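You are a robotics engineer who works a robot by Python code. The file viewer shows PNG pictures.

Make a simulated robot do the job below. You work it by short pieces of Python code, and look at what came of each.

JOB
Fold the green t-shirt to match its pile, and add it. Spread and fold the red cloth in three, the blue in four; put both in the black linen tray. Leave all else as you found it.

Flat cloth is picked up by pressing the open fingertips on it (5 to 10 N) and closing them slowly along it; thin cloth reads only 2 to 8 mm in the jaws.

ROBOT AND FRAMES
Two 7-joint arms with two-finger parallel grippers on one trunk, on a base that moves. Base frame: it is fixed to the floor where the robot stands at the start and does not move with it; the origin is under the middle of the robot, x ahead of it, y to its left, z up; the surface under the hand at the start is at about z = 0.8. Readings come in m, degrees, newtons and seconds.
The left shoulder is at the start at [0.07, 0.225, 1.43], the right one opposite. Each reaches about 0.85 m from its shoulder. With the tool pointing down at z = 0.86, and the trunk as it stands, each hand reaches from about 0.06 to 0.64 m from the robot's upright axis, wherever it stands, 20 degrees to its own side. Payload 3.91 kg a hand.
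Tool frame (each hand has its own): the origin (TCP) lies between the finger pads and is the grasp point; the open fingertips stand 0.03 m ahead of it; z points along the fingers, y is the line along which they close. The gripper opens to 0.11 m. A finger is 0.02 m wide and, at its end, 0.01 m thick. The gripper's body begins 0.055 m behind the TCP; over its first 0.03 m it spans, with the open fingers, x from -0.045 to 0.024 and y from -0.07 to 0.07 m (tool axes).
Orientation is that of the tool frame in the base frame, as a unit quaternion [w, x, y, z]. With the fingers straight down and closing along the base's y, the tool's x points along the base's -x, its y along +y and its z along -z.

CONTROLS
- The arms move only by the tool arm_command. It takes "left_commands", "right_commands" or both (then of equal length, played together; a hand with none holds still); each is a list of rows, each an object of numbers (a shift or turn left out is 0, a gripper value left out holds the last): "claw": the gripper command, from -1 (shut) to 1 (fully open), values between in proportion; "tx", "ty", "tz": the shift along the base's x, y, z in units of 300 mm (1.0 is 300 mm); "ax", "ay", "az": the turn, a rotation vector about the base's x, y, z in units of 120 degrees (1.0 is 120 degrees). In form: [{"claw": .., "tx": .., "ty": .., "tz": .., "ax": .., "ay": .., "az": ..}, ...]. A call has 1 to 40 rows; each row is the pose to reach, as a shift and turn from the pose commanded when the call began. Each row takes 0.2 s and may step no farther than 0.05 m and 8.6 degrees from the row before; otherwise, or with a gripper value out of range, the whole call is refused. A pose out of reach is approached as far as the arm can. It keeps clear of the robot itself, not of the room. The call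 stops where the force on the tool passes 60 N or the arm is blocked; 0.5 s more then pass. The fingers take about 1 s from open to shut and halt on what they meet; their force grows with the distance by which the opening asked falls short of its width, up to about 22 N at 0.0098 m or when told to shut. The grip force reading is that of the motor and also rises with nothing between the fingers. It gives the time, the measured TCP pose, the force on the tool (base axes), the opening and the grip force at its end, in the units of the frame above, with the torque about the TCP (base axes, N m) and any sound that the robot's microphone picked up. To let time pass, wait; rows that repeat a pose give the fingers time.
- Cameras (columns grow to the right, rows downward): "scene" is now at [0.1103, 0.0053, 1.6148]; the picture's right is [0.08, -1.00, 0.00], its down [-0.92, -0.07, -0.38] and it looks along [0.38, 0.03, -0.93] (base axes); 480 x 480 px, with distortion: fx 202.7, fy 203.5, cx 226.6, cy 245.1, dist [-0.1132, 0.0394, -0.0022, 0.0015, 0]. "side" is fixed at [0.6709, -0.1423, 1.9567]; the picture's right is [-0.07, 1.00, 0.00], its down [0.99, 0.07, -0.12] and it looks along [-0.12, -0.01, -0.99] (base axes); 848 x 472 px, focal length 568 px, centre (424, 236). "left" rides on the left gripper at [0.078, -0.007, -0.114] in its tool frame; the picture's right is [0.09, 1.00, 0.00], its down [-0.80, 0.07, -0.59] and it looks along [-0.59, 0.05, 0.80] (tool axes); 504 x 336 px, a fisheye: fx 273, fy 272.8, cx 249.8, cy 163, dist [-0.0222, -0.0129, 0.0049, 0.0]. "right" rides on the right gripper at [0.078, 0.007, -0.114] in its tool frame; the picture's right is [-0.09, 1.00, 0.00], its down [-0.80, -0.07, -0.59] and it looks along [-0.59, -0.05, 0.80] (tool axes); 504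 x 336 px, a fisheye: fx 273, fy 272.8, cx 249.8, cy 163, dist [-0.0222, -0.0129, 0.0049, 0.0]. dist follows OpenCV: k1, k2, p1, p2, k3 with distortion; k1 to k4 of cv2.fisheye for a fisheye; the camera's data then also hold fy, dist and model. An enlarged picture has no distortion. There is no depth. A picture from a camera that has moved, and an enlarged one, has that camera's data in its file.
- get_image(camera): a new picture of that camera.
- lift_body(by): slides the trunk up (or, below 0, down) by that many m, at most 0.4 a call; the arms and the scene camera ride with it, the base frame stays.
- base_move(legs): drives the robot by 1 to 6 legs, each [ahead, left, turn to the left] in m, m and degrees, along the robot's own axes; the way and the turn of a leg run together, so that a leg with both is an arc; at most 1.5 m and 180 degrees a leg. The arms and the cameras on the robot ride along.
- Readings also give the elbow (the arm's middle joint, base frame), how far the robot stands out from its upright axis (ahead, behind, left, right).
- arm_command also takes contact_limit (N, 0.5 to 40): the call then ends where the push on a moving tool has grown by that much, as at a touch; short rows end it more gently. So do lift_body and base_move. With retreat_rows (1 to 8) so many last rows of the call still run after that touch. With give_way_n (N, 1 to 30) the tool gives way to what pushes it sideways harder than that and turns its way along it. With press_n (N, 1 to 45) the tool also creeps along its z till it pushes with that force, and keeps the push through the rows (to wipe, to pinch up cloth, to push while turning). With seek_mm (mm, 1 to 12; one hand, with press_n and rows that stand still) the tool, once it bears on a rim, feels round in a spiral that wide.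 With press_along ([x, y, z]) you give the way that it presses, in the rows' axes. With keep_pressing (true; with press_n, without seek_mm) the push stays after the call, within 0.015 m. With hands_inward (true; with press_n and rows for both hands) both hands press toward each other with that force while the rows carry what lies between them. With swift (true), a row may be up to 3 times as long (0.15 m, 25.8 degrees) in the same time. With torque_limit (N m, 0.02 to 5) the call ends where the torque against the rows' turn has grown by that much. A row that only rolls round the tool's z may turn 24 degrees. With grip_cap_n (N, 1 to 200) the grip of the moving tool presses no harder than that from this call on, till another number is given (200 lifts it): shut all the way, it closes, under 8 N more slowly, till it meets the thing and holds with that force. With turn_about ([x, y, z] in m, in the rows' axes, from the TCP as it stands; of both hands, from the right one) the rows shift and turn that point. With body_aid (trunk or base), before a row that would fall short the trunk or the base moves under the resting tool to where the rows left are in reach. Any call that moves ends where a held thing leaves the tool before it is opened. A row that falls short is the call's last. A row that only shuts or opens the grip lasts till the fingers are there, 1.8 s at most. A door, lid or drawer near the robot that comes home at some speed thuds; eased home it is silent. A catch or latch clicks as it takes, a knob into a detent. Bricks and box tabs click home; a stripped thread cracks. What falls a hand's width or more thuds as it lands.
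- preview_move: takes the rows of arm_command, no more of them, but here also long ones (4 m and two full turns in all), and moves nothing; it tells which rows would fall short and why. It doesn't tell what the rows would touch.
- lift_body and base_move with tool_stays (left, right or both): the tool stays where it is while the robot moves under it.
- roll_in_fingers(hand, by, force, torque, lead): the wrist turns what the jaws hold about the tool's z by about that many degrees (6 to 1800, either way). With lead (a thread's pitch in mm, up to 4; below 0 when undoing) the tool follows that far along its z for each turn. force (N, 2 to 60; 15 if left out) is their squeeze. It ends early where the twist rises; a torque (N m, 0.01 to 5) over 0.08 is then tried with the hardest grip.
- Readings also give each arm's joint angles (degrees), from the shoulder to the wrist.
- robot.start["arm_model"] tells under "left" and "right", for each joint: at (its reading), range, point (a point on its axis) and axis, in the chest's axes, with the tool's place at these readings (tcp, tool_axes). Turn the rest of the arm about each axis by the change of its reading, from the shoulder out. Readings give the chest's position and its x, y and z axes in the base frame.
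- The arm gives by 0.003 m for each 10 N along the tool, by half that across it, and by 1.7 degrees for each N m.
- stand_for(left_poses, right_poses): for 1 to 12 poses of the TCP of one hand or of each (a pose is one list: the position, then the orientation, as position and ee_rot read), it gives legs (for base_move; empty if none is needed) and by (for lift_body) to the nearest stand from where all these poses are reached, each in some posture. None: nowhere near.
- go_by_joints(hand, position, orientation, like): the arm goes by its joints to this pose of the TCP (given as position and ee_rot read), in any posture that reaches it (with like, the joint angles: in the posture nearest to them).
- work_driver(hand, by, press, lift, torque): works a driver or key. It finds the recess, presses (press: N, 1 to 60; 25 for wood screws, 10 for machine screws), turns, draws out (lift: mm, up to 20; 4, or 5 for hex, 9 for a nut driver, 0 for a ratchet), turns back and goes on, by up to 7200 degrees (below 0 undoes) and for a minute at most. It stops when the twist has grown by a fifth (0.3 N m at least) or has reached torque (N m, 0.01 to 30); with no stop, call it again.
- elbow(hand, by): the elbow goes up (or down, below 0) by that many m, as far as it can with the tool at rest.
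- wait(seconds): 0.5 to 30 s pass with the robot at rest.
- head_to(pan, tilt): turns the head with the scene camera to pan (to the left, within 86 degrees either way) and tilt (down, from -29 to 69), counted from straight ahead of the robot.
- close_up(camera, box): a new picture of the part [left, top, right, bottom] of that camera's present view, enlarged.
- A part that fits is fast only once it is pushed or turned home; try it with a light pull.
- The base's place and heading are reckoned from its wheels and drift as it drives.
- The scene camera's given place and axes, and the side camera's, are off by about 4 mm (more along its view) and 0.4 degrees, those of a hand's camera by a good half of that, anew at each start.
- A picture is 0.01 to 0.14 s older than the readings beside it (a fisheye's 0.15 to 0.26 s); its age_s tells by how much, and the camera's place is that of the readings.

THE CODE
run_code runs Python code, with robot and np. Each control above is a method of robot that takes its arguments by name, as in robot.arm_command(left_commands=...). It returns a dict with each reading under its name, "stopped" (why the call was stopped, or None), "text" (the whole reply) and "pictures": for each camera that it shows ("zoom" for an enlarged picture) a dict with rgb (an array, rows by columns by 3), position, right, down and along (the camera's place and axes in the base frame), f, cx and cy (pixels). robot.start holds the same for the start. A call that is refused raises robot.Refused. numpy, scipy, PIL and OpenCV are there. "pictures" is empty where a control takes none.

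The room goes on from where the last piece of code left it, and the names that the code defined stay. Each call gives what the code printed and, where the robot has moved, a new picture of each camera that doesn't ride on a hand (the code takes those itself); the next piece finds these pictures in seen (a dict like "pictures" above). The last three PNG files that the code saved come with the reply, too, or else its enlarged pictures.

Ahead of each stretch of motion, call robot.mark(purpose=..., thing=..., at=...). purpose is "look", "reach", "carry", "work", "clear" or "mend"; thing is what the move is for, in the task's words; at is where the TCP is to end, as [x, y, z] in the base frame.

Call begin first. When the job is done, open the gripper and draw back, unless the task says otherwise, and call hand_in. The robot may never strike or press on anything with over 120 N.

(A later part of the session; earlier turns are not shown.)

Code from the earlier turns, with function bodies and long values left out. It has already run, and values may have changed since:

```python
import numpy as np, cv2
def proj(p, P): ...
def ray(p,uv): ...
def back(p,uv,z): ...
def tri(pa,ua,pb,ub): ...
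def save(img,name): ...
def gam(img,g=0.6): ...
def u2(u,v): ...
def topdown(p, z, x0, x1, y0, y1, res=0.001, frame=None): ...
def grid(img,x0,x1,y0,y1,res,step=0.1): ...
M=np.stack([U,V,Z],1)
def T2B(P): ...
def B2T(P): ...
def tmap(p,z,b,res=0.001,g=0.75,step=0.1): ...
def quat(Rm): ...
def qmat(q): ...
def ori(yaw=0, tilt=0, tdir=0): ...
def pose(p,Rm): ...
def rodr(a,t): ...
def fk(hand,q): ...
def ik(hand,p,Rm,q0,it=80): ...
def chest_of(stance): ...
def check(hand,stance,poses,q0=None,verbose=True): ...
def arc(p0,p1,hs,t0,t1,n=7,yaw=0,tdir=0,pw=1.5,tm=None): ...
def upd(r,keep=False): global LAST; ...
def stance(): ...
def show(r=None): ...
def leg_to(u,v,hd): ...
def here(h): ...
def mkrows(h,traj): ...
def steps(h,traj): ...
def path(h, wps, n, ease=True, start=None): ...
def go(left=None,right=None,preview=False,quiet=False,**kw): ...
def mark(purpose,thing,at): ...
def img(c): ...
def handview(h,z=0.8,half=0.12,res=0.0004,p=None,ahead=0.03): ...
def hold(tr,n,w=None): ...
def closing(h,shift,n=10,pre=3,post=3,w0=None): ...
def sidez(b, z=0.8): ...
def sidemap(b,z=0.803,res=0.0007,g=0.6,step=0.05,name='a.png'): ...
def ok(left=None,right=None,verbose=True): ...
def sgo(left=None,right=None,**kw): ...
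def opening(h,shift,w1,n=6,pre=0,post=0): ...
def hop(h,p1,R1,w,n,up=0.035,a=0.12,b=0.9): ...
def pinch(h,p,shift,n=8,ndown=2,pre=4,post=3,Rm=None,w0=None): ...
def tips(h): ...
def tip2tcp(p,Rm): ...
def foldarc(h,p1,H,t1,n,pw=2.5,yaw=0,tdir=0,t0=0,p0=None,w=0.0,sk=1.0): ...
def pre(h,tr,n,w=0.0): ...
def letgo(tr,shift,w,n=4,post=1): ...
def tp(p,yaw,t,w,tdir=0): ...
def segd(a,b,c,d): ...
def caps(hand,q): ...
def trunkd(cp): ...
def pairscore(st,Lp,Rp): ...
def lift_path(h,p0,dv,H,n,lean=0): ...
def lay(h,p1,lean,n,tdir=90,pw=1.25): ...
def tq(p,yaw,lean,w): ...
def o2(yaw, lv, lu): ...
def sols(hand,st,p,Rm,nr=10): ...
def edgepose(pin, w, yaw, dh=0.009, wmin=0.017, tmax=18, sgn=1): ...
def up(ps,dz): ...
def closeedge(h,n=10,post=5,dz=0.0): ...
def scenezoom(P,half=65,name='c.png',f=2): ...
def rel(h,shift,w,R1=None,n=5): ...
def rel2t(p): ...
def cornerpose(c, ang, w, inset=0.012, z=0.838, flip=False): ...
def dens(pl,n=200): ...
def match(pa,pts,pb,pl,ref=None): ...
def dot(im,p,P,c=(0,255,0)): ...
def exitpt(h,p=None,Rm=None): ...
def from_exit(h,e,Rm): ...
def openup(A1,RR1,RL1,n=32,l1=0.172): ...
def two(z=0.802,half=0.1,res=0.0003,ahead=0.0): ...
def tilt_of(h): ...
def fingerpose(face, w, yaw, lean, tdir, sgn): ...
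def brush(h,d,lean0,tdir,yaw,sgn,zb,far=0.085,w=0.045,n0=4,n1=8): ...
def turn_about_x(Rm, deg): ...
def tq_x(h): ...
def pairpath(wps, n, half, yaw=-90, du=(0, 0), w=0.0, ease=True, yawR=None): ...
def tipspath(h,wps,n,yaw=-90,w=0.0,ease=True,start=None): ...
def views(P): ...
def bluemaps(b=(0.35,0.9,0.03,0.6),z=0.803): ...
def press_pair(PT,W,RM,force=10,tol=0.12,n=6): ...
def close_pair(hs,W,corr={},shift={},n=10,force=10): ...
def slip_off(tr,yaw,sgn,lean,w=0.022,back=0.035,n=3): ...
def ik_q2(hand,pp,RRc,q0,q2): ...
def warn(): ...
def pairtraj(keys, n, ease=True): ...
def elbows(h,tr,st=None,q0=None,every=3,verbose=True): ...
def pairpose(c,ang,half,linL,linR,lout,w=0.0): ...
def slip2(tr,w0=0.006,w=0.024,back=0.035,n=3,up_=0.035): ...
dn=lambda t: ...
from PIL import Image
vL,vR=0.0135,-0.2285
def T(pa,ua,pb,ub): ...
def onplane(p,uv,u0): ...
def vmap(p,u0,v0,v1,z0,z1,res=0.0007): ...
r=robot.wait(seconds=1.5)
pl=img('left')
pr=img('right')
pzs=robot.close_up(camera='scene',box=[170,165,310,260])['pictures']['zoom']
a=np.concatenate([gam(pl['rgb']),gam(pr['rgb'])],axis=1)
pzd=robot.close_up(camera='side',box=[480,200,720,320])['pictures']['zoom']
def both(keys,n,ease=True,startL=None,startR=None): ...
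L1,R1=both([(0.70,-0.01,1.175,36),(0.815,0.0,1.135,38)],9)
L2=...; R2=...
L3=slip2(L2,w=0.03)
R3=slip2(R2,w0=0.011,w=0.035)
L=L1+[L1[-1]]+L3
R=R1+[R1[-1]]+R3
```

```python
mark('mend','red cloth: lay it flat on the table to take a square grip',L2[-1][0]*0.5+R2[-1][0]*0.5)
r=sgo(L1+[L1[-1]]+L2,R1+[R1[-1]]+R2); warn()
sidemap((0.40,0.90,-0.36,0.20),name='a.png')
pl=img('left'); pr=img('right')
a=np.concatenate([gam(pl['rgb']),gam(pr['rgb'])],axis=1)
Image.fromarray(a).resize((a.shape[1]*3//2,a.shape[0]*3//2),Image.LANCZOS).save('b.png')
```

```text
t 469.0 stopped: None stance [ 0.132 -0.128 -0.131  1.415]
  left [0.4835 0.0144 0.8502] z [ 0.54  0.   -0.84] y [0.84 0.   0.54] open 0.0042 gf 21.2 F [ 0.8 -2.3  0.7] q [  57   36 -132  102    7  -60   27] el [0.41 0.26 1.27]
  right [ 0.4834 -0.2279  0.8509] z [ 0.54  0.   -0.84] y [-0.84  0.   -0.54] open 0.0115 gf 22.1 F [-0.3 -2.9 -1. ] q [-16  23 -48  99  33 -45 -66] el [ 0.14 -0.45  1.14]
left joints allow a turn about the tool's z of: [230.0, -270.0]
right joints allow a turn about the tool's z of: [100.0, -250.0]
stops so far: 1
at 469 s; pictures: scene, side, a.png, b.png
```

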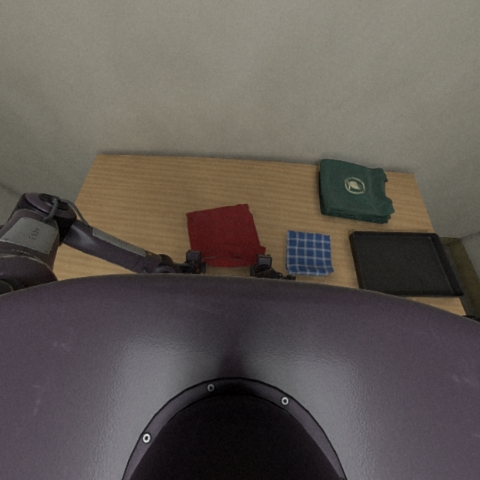

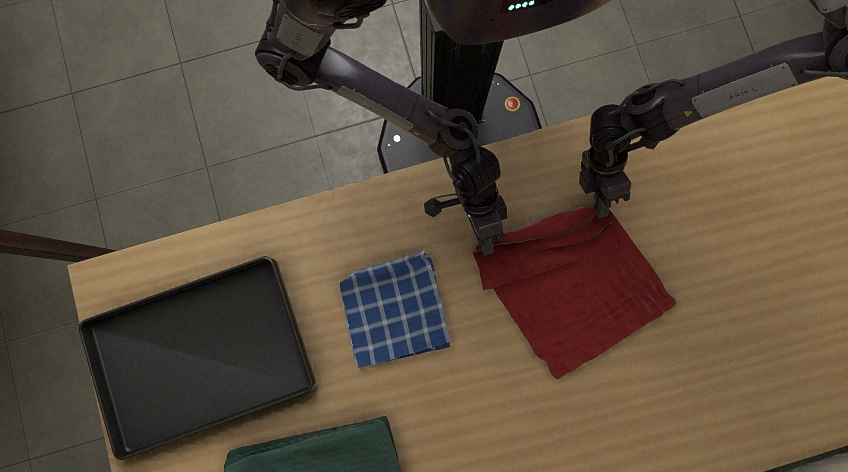

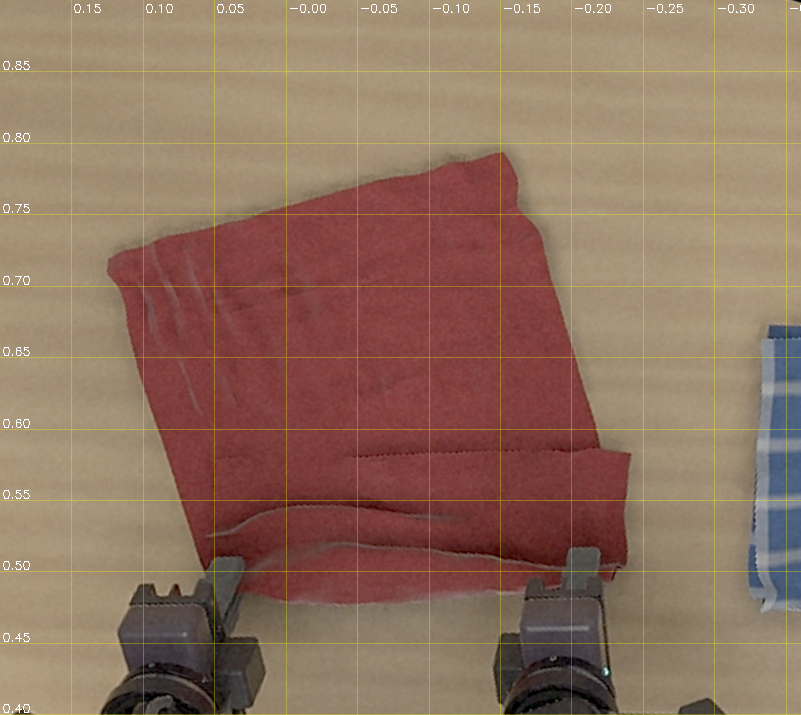

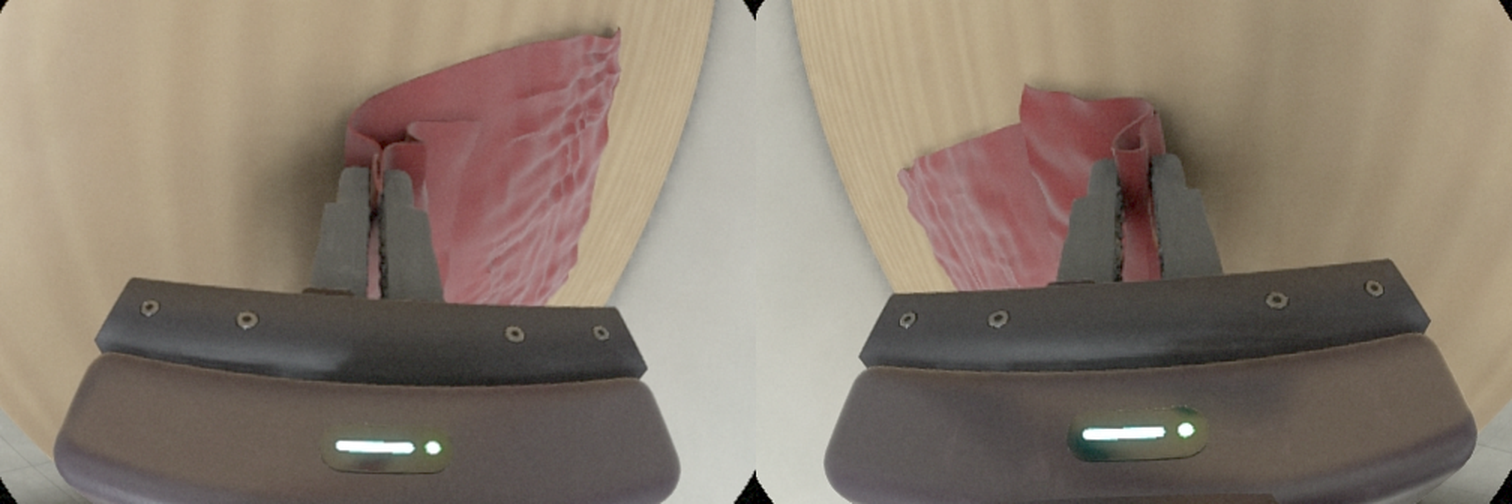

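```python
L3=slip2([ (here('left')[0],here('left')[1],0.0) ],w=0.03)[1:]; R3=slip2([ (here('right')[0],here('right')[1],0.0) ],w0=0.011,w=0.035)[1:]
mark('clear','red cloth',L3[-1][0]*0.5+R3[-1][0]*0.5)
r=sgo(L3,R3); warn()
psd=sidemap((0.42,0.84,-0.30,0.18),res=0.0005,name='a.png')
pl=img('left'); pr=img('right')
b=(0.44,0.76,-0.02,0.16); A=tmap(pl,0.802,b,0.0004,0.6,0.02)
b=(0.48,0.80,-0.30,-0.12); B=tmap(pr,0.802,b,0.0004,0.6,0.02)
save(np.concatenate([A,B],1),'b.png')
```

```text
t 471.3 stopped: None stance [ 0.132 -0.128 -0.131  1.415]
  left [0.4507 0.0145 0.8951] z [ 0.54  0.   -0.84] y [0.84 0.   0.54] open 0.0301 gf 0.0 F [-1.  -1.3 -1.7] q [  55   43 -131  114   19  -66   12] el [0.39 0.29 1.27]
  right [ 0.4509 -0.2283  0.8966] z [ 0.54  0.   -0.84] y [-0.84 -0.   -0.54] open 0.0353 gf 0.1 F [-0.2 -3.1  0.2] q [-20  27 -52 110  43 -49 -73] el [ 0.12 -0.47  1.15]
left joints allow a turn about the tool's z of: [230.0, -270.0]
right joints allow a turn about the tool's z of: [120.0, -270.0]
stops so far: 1
Traceback (most recent call last):
  File "code190", line 8, in <module>
    save(np.concatenate([A,B],1),'b.png')
         ~~~~~~~~~~~~~~^^^^^^^^^
ValueError: all the input array dimensions except for the concatenation axis must match exactly, but along dimension 0, the array at index 0 has size 800 and the array at index 1 has size 801
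at 471 s; pictures: scene, side, a.png
```

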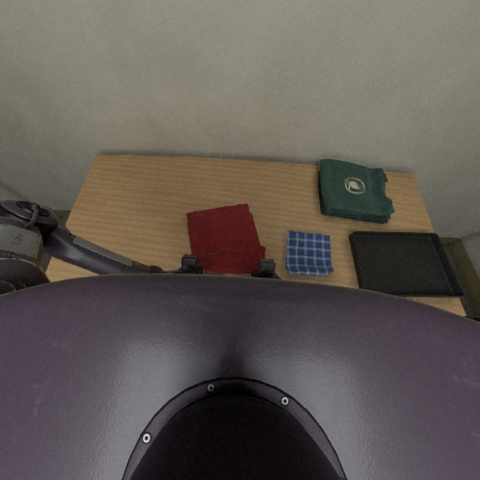

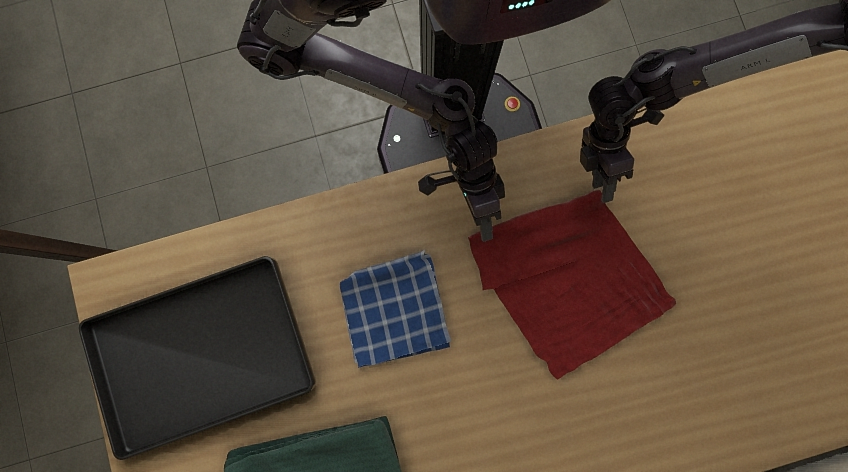

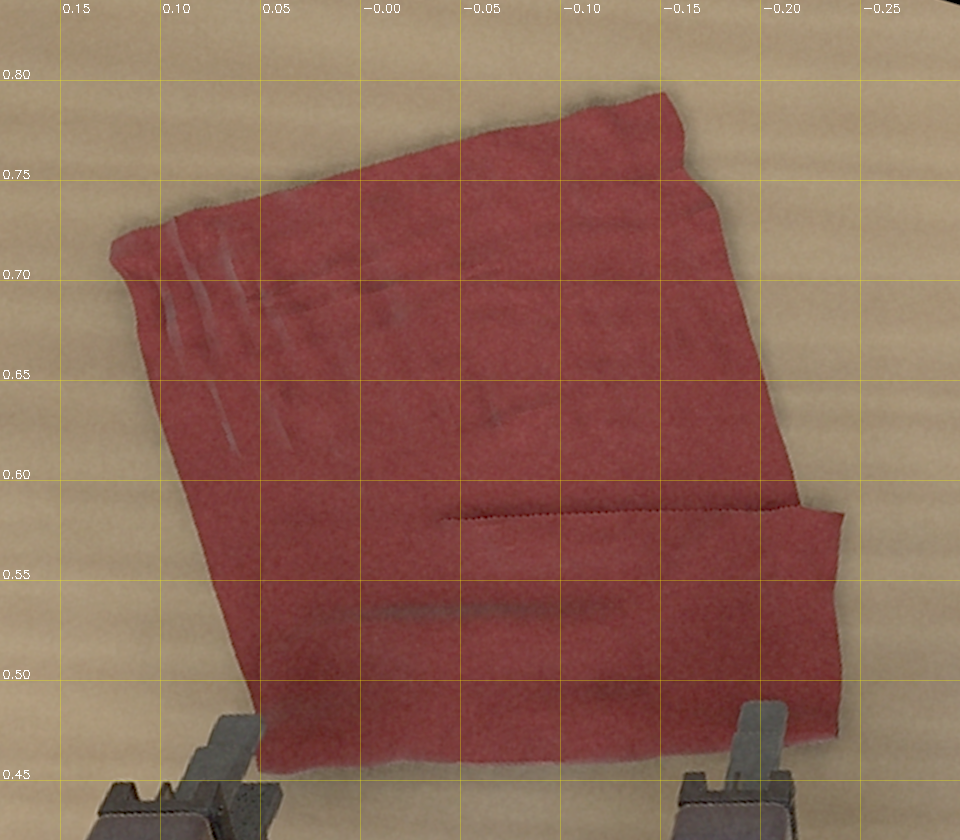

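```python
b=(0.44,0.78,-0.02,0.16); A=tmap(pl,0.802,b,0.0004,0.6,0.02)
b=(0.48,0.82,-0.30,-0.12); B=tmap(pr,0.802,b,0.0004,0.6,0.02)
n=min(len(A),len(B)); save(np.concatenate([A[:n],B[:n]],1),'b.png')
pz=robot.close_up(camera='scene',box=[175,190,285,285])['pictures']['zoom']; save(tmap(pz,0.802,(0.42,0.84,-0.30,0.18),0.0005,0.6,0.05),'a.png')
```

```text
at 471 s; pictures: b.png, a.png
```

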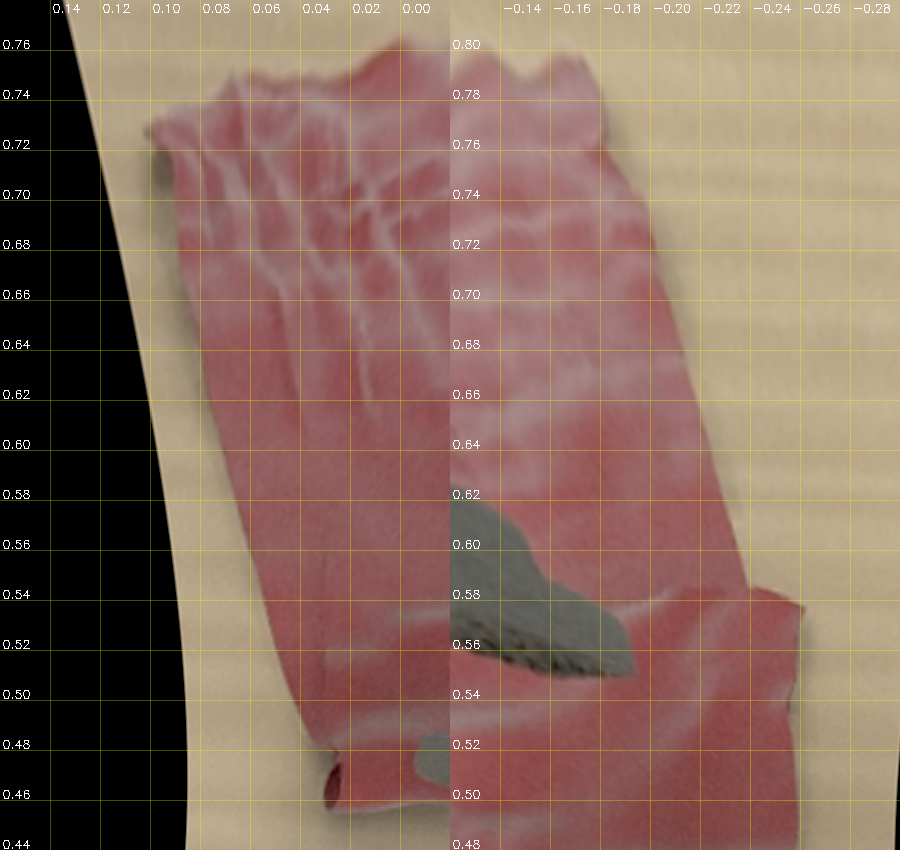

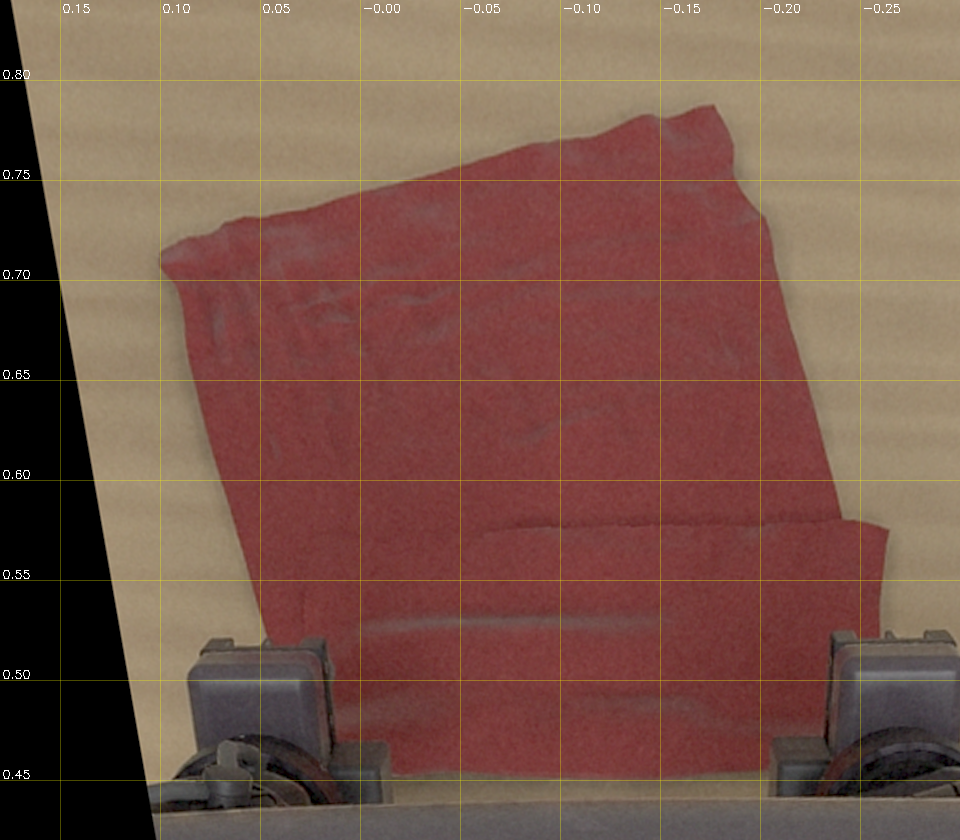

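```python
W=0.054
PT={'left':np.array([0.576,0.0515,0.8325]),'right':np.array([0.642,-0.2085,0.8325])}
RM={'left':ori(-75,0,0),'right':ori(105,0,0)}
tr={}
for h,y0 in (('left',-90),('right',90)):
    p0=here(h)[0]; mid=0.45*p0+0.55*PT[h]; mid[2]=0.895
    tr[h]=path(h,[(mid,ori(y0+10,10,0),W),(PT[h]+[0,0,0.012],RM[h],W)],10)
print(ok(tr['left'],tr['right']),elbows('left',tr['left'],verbose=False),elbows('right',tr['right'],verbose=True))
```

```text
right 2 [-13.  20. -41. 106.  23. -64. -72.] [ 0.018 -0.315 -0.282] 0.136 0.0
right 5 [ -1.   4. -26.  90.   4. -80. -79.] [ 0.081 -0.237 -0.3  ] 0.101 0.0
right 8 [ 15.  -4. -19.  64.  -1. -78. -84.] [ 0.162 -0.196 -0.284] 0.074 0.0
right 9 [ 19.  -6. -17.  56.  -2. -76. -85.] [ 0.184 -0.19  -0.275] 0.073 0.0
True (np.float64(0.15989289352048008), array([ 44.4454,  31.9738, -77.9516,  69.615 , -61.2511, -29.2685,
        40.9095])) (np.float64(0.07297355616219249), array([ 19.0963,  -5.7583, -17.4649,  56.2147,  -1.8774, -76.2133,
       -84.9552]))
at 471 s; pictures: scene, side
```

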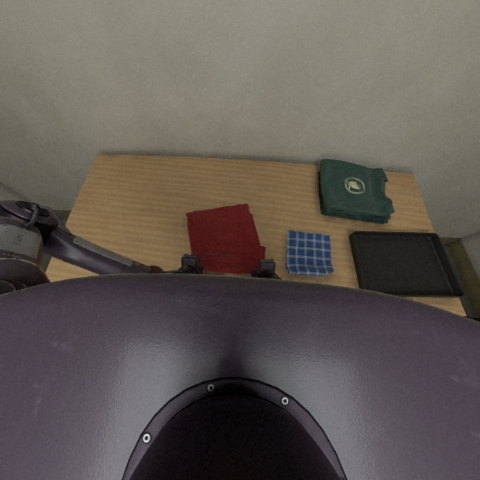

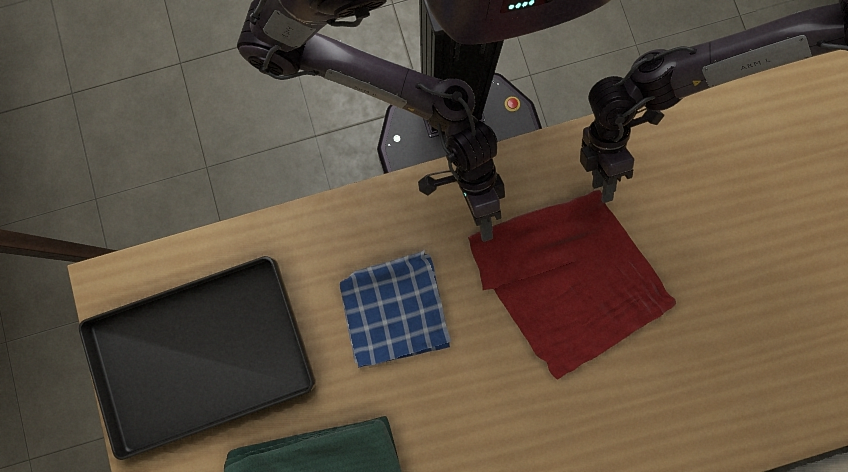

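```python
mark('reach','red cloth: both side edges on the one-third line',PT['left']*0.5+PT['right']*0.5)
r=sgo(tr['left'],tr['right']); warn()
print(elbows('right',[(PT['right'],RM['right'],W)]))
A,pl=handview('left',0.802,0.07,0.0003,ahead=0.0); B,pr=handview('right',0.802,0.07,0.0003,ahead=0.0)
n=min(len(A),len(B)); save(np.concatenate([A[:n],B[:n]],1),'b.png')
```

```text
t 474.4 stopped: None stance [ 0.132 -0.128 -0.131  1.415]
  left [0.5767 0.052  0.842 ] z [-0.  0. -1.] y [ 0.97  0.25 -0.  ] open 0.0542 gf 0.1 F [2.1 0.5 0. ] q [ 43  33 -76  72 -62 -31  41] el [0.39 0.24 1.23]
  right [ 0.6432 -0.2089  0.8432] z [-0.  0. -1.] y [-0.97 -0.26  0.  ] open 0.0542 gf 0.0 F [ 0.1 -1.2  0.1] q [ 17  -5 -18  59  -3 -77 -84] el [ 0.31 -0.32  1.13]
left joints allow a turn about the tool's z of: [250.0, -280.0]
right joints allow a turn about the tool's z of: [20.0, -230.0]
stops so far: 1
right 0 [ 20.  -6. -18.  53.  -3. -74. -84.] [ 0.189 -0.19  -0.273] 0.074 0.0
(np.float64(0.07389548448178004), array([ 20.1512,  -5.736 , -17.6654,  52.838 ,  -3.1277, -73.813 ,
       -83.6069]))
at 474 s; pictures: scene, side, b.png
```

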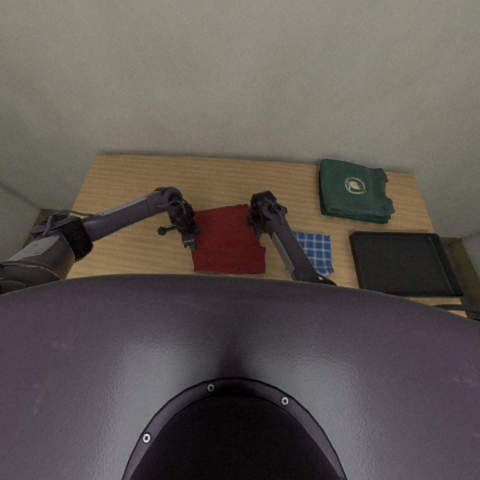

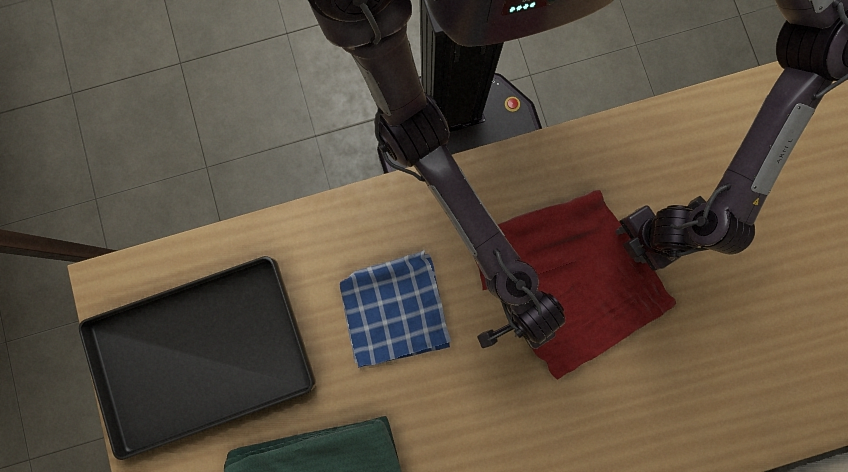

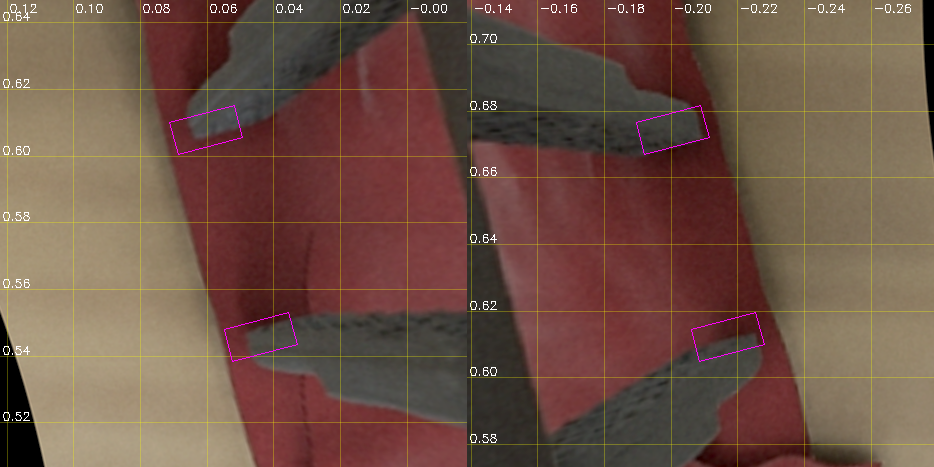

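```python
PT['left']=np.array([0.5762,0.0525,0.8325])
t0,d=press_pair(PT,W,RM,force=10); warn()
```

```text
left tilt [ 0.   -0.26] dtorque -0.027 [0.5782 0.0522 0.8316] [0.7, -0.9, 11.4]
right tilt [ 0.05 -0.1 ] dtorque -0.054 [ 0.644  -0.2091  0.8317] [0.1, -2.9, 8.5]
at 476 s; pictures: scene, side
```

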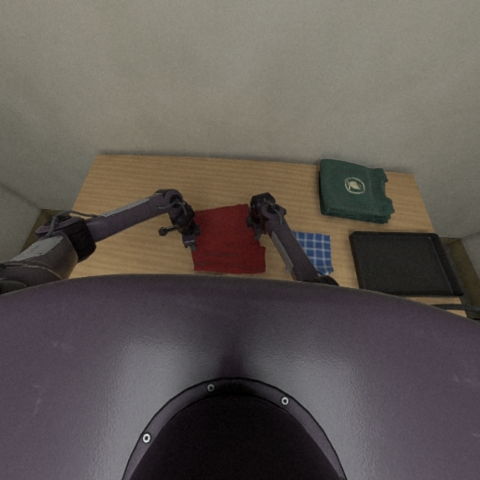

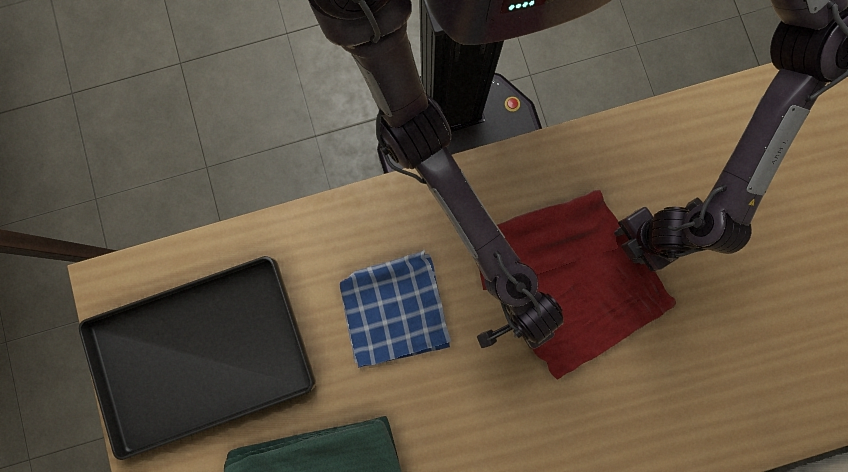

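```python
r=close_pair(['left','right'],W,corr={'left':-0.03,'right':-0.08}); warn()
za=robot.close_up(camera='left',box=[140,30,360,210])['pictures']['zoom']; zb=robot.close_up(camera='right',box=[140,30,360,210])['pictures']['zoom']
save(np.concatenate([gam(za['rgb']),gam(zb['rgb'])],1),'b.png')
sidemap((0.42,0.84,-0.30,0.18),res=0.0006,name='a.png')
```

```text
left off the last row by 0.0002
   right off the last row by 0.0004
t 486.2 stopped: None stance [ 0.132 -0.128 -0.131  1.415]
  left [0.5783 0.0524 0.8315] z [ 0. -0. -1.] y [0.97 0.25 0.  ] open 0.0032 gf 6.2 F [ 0.7  1.3 11.9] q [ 42  32 -77  69 -59 -31  39] el [0.39 0.24 1.22]
  right [ 0.6439 -0.2088  0.8317] z [ 0.  0. -1.] y [-0.97 -0.25  0.  ] open 0.007 gf 5.0 F [-0.  -2.7  7.8] q [ 19  -5 -18  55  -4 -74 -83] el [ 0.32 -0.32  1.14]
left joints allow a turn about the tool's z of: [250.0, -270.0]
right joints allow a turn about the tool's z of: [20.0, -220.0]
stops so far: 1
at 486 s; pictures: scene, side, b.png, a.png
```

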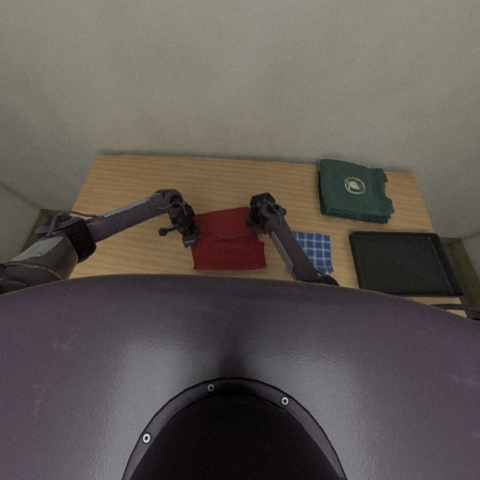

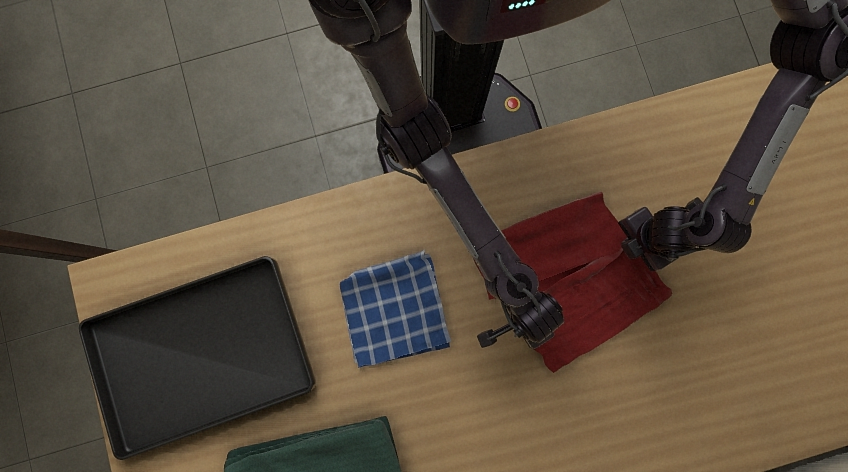

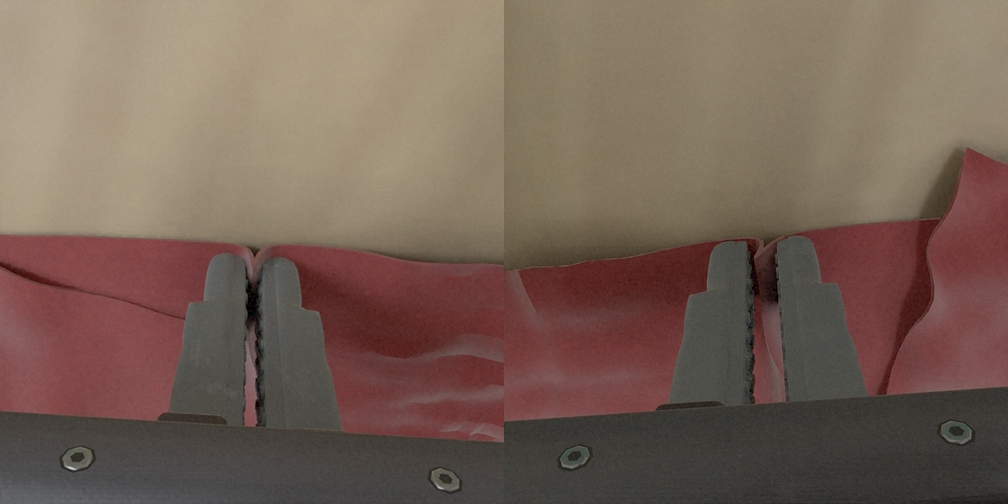

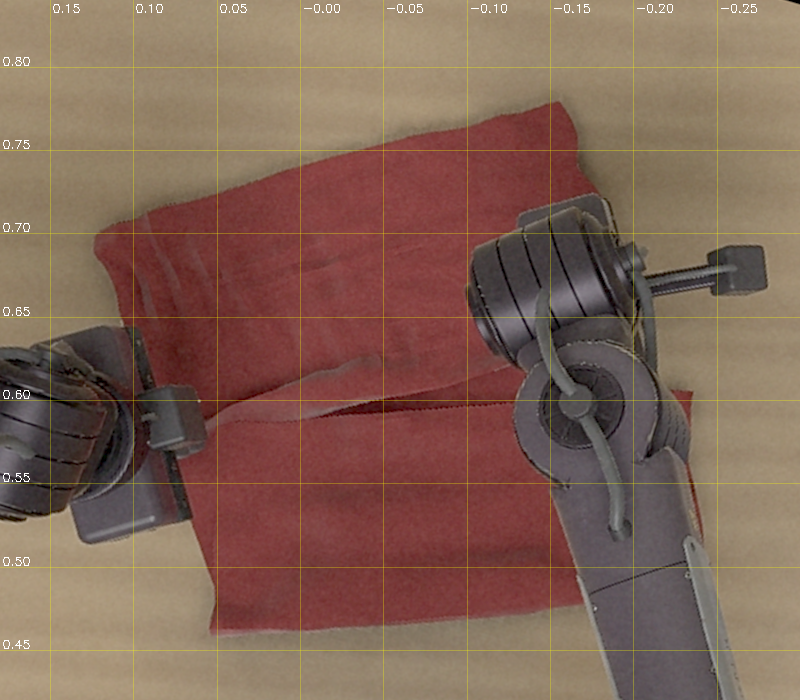

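```python
L=[(here('left')[0]+[0,0,0.001],here('left')[1],0.0)]*3; R=[(here('right')[0]+[0,0,0.001],here('right')[1],0.0)]*3
r=sgo(L,R); warn()
za=robot.close_up(camera='left',box=[190,70,310,190])['pictures']['zoom']; zb=robot.close_up(camera='right',box=[190,70,310,190])['pictures']['zoom']
save(np.concatenate([gam(za['rgb']),gam(zb['rgb'])],1),'b.png')
```

```text
t 486.9 stopped: None stance [ 0.132 -0.128 -0.131  1.415]
  left [0.5783 0.0524 0.8315] z [ 0. -0. -1.] y [0.97 0.25 0.  ] open 0.0032 gf 5.0 F [1.1 1.2 8.9] q [ 42  32 -77  69 -59 -31  39] el [0.39 0.24 1.22]
  right [ 0.6439 -0.2089  0.8317] z [ 0.  0. -1.] y [-0.97 -0.25  0.  ] open 0.007 gf 5.0 F [-0.4 -2.5  6.9] q [ 19  -5 -18  55  -4 -74 -83] el [ 0.32 -0.32  1.14]
left joints allow a turn about the tool's z of: [250.0, -270.0]
right joints allow a turn about the tool's z of: [20.0, -220.0]
stops so far: 1
at 487 s; pictures: scene, side, b.png
```

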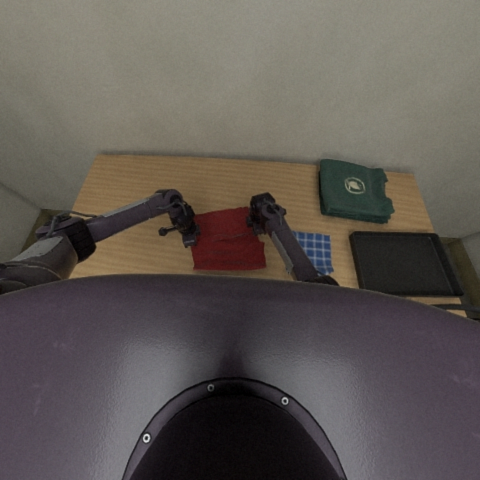

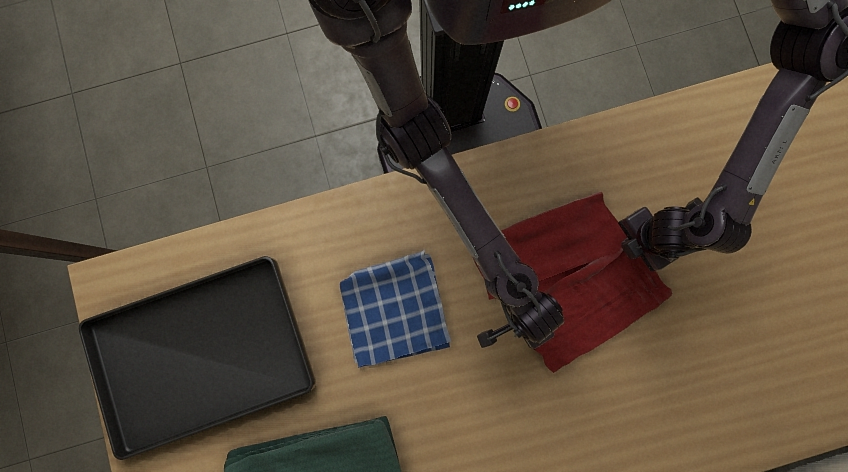

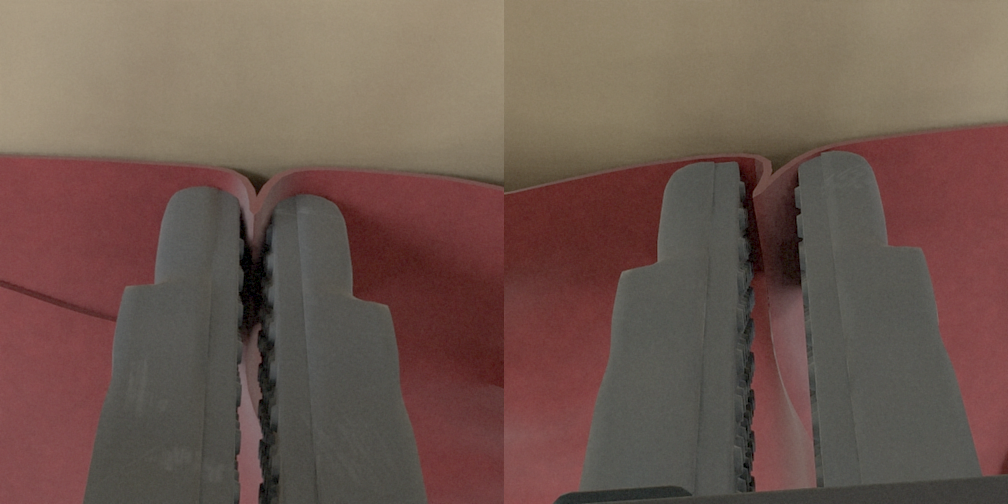

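```python
L=[(here('left')[0]+[0,0,0.002],here('left')[1],0.0)]*4; R=[(here('right')[0]+[0,0,0.002],here('right')[1],0.0)]*4
print(L[0][0],R[0][0])
r=sgo(L,R,grip_cap_n=200); warn()
za=robot.close_up(camera='left',box=[190,70,310,190])['pictures']['zoom']; zb=robot.close_up(camera='right',box=[190,70,310,190])['pictures']['zoom']
save(np.concatenate([gam(za['rgb']),gam(zb['rgb'])],1),'b.png')
```

```text
[0.5783 0.0524 0.8345] [ 0.6439 -0.2088  0.8347]
t 487.8 stopped: None stance [ 0.132 -0.128 -0.131  1.415]
  left [0.5784 0.0524 0.8317] z [ 0. -0. -1.] y [0.97 0.25 0.  ] open 0.0032 gf 5.2 F [1.8 0.7 4. ] q [ 42  32 -77  69 -59 -31  39] el [0.39 0.24 1.22]
  right [ 0.6437 -0.2089  0.8318] z [-0. -0. -1.] y [-0.97 -0.25  0.  ] open 0.0063 gf 2.6 F [ 0.1 -2.   3.8] q [ 18  -5 -18  56  -4 -75 -83] el [ 0.32 -0.32  1.14]
left joints allow a turn about the tool's z of: [250.0, -270.0]
right joints allow a turn about the tool's z of: [20.0, -220.0]
stops so far: 1
at 488 s; pictures: scene, side, b.png
```

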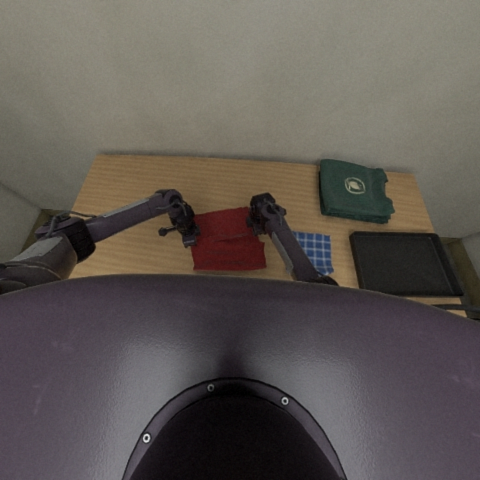

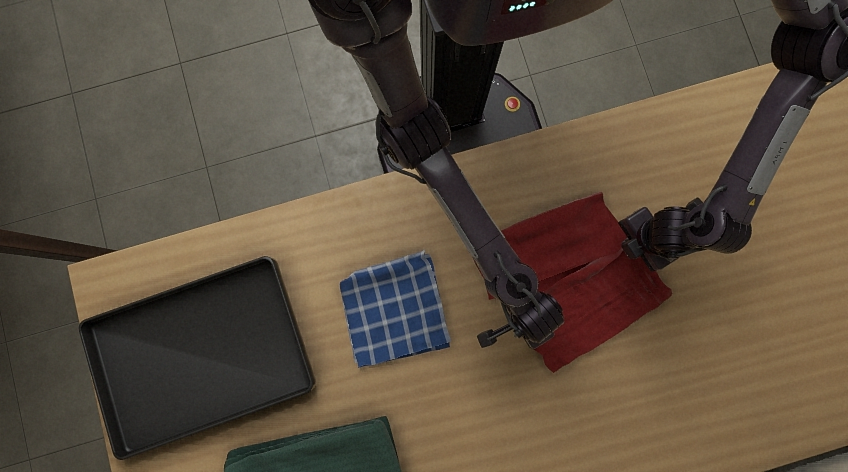

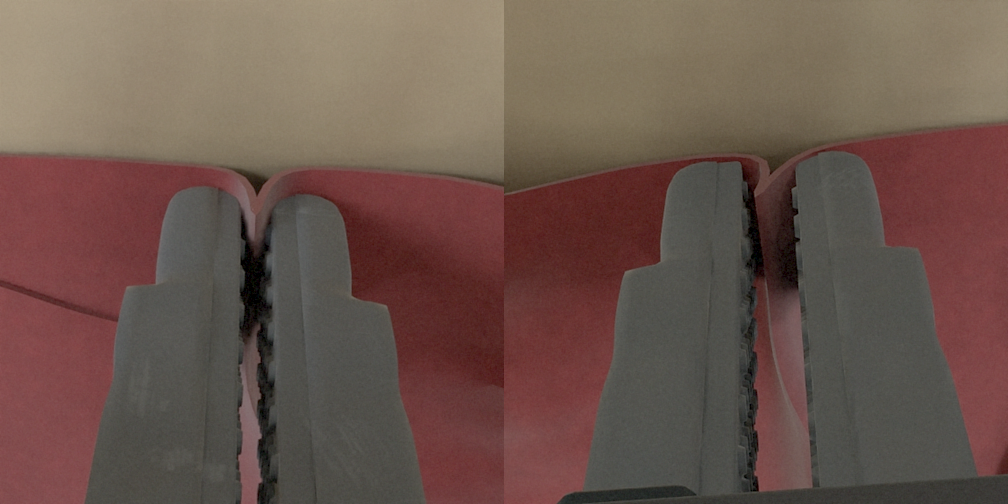

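```python
mark('mend','red cloth: gather a higher ridge and shut firmly',PT['left']*0.5+PT['right']*0.5)
W2=0.036
C={'left':np.array([0.5778,0.0525,0.8358]),'right':np.array([0.6437,-0.2088,0.8358])}
L=[(C['left'],RM['left'],0.012),(C['left']+[0,0,0.0005],RM['left'],W2),(C['left'],RM['left'],W2)]
R=[(C['right'],RM['right'],0.012),(C['right']+[0,0,0.0005],RM['right'],W2),(C['right'],RM['right'],W2)]
r=sgo(L,R); warn()
P2={h:C[h]-[0,0,0.0035] for h in C}
t0,d=press_pair(P2,W2,RM,force=10); warn()
za=robot.close_up(camera='left',box=[160,50,340,200])['pictures']['zoom']; zb=robot.close_up(camera='right',box=[160,50,340,200])['pictures']['zoom']
save(np.concatenate([gam(za['rgb']),gam(zb['rgb'])],1),'b.png')
```

```text
left off the last row by 0.0043
   right off the last row by 0.0039
t 489.1 stopped: None stance [ 0.132 -0.128 -0.131  1.415]
  left [0.5764 0.0532 0.8318] z [-0.01  0.   -1.  ] y [ 0.96  0.26 -0.01] open 0.036 gf 0.1 F [ 1.8 -0.7  2.5] q [ 42  32 -76  69 -60 -31  40] el [0.39 0.24 1.22]
  right [ 0.6428 -0.2089  0.832 ] z [-0. -0. -1.] y [-0.97 -0.26  0.  ] open 0.036 gf 0.0 F [ 0.6 -1.4  1.1] q [ 18  -5 -18  56  -4 -75 -83] el [ 0.32 -0.32  1.14]
left joints allow a turn about the tool's z of: [250.0, -270.0]
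right joints allow a turn about the tool's z of: [20.0, -220.0]
stops so far: 1
left tilt [ 0.   -0.26] dtorque 0.036 [0.5772 0.053  0.8315] [-1.3, 1.0, 10.4]
right tilt [0. 0.] dtorque 0.086 [ 0.6437 -0.2088  0.8316] [-1.5, -2.6, 10.9]
at 491 s; pictures: scene, side, b.png
```

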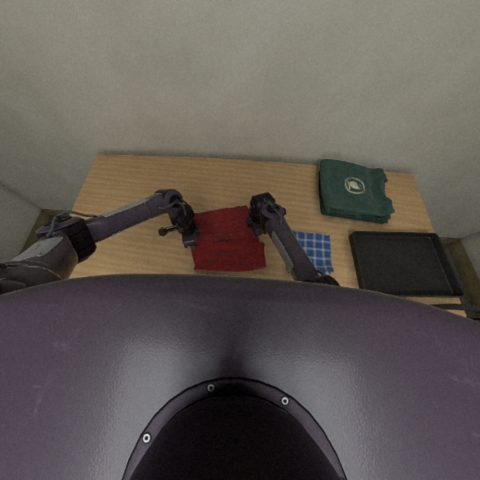

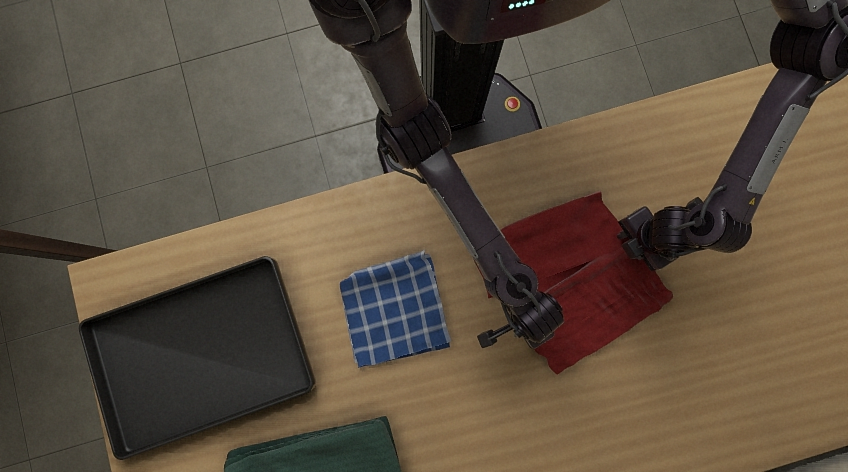

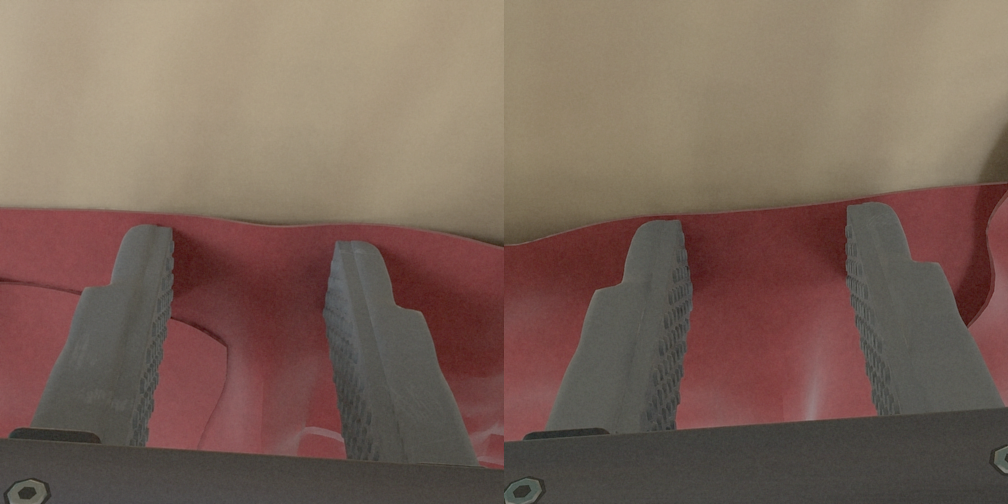

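```python
W3=0.060; al=np.array([np.cos(np.radians(15)),np.sin(np.radians(15)),0]); lat=np.array([-al[1],al[0],0])
tr={}
for h,s in (('left',1),('right',-1)):
    p0,Rm=here(h); Rm=RM[h]
    t=[(p0+lat*s*0.0005,Rm,0.048),(p0+lat*s*0.001,Rm,W3),(p0+lat*s*0.0012,Rm,W3),(p0+lat*s*0.0015,Rm,W3)]
    ws=[0.054,0.048,0.042,0.036,0.030,0.024,0.018,0.012,0.0,0.0]
    for i,w in enumerate(ws): t.append((p0+lat*s*0.0015+al*0.0008*(i+1),Rm,w))
    t+=[t[-1]]*3; tr[h]=t
r=sgo(tr['left'],tr['right'],press_n=10); warn()
za=robot.close_up(camera='left',box=[180,60,320,200])['pictures']['zoom']; zb=robot.close_up(camera='right',box=[180,60,320,200])['pictures']['zoom']
save(np.concatenate([gam(za['rgb']),gam(zb['rgb'])],1),'b.png')
sidemap((0.42,0.84,-0.30,0.18),res=0.0006,name='a.png')
```

```text
left off the last row by 0.0023
   right off the last row by 0.0006
t 496.1 stopped: None stance [ 0.132 -0.128 -0.131  1.415]
  left [0.5854 0.0544 0.8317] z [ 0.  0. -1.] y [0.97 0.26 0.  ] open 0.0088 gf 22.2 F [-1.1 -2.4  9.5] q [ 43  31 -76  67 -60 -30  38] el [0.39 0.23 1.22]
  right [ 0.6513 -0.2084  0.8317] z [ 0.    0.01 -1.  ] y [-0.97 -0.26 -0.  ] open 0.0095 gf 21.9 F [-2.7 -1.   9.5] q [ 20  -5 -17  53  -4 -74 -83] el [ 0.33 -0.32  1.14]
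left joints allow a turn about the tool's z of: [250.0, -270.0]
right joints allow a turn about the tool's z of: [20.0, -220.0]
stops so far: 1
at 496 s; pictures: scene, side, b.png, a.png
```

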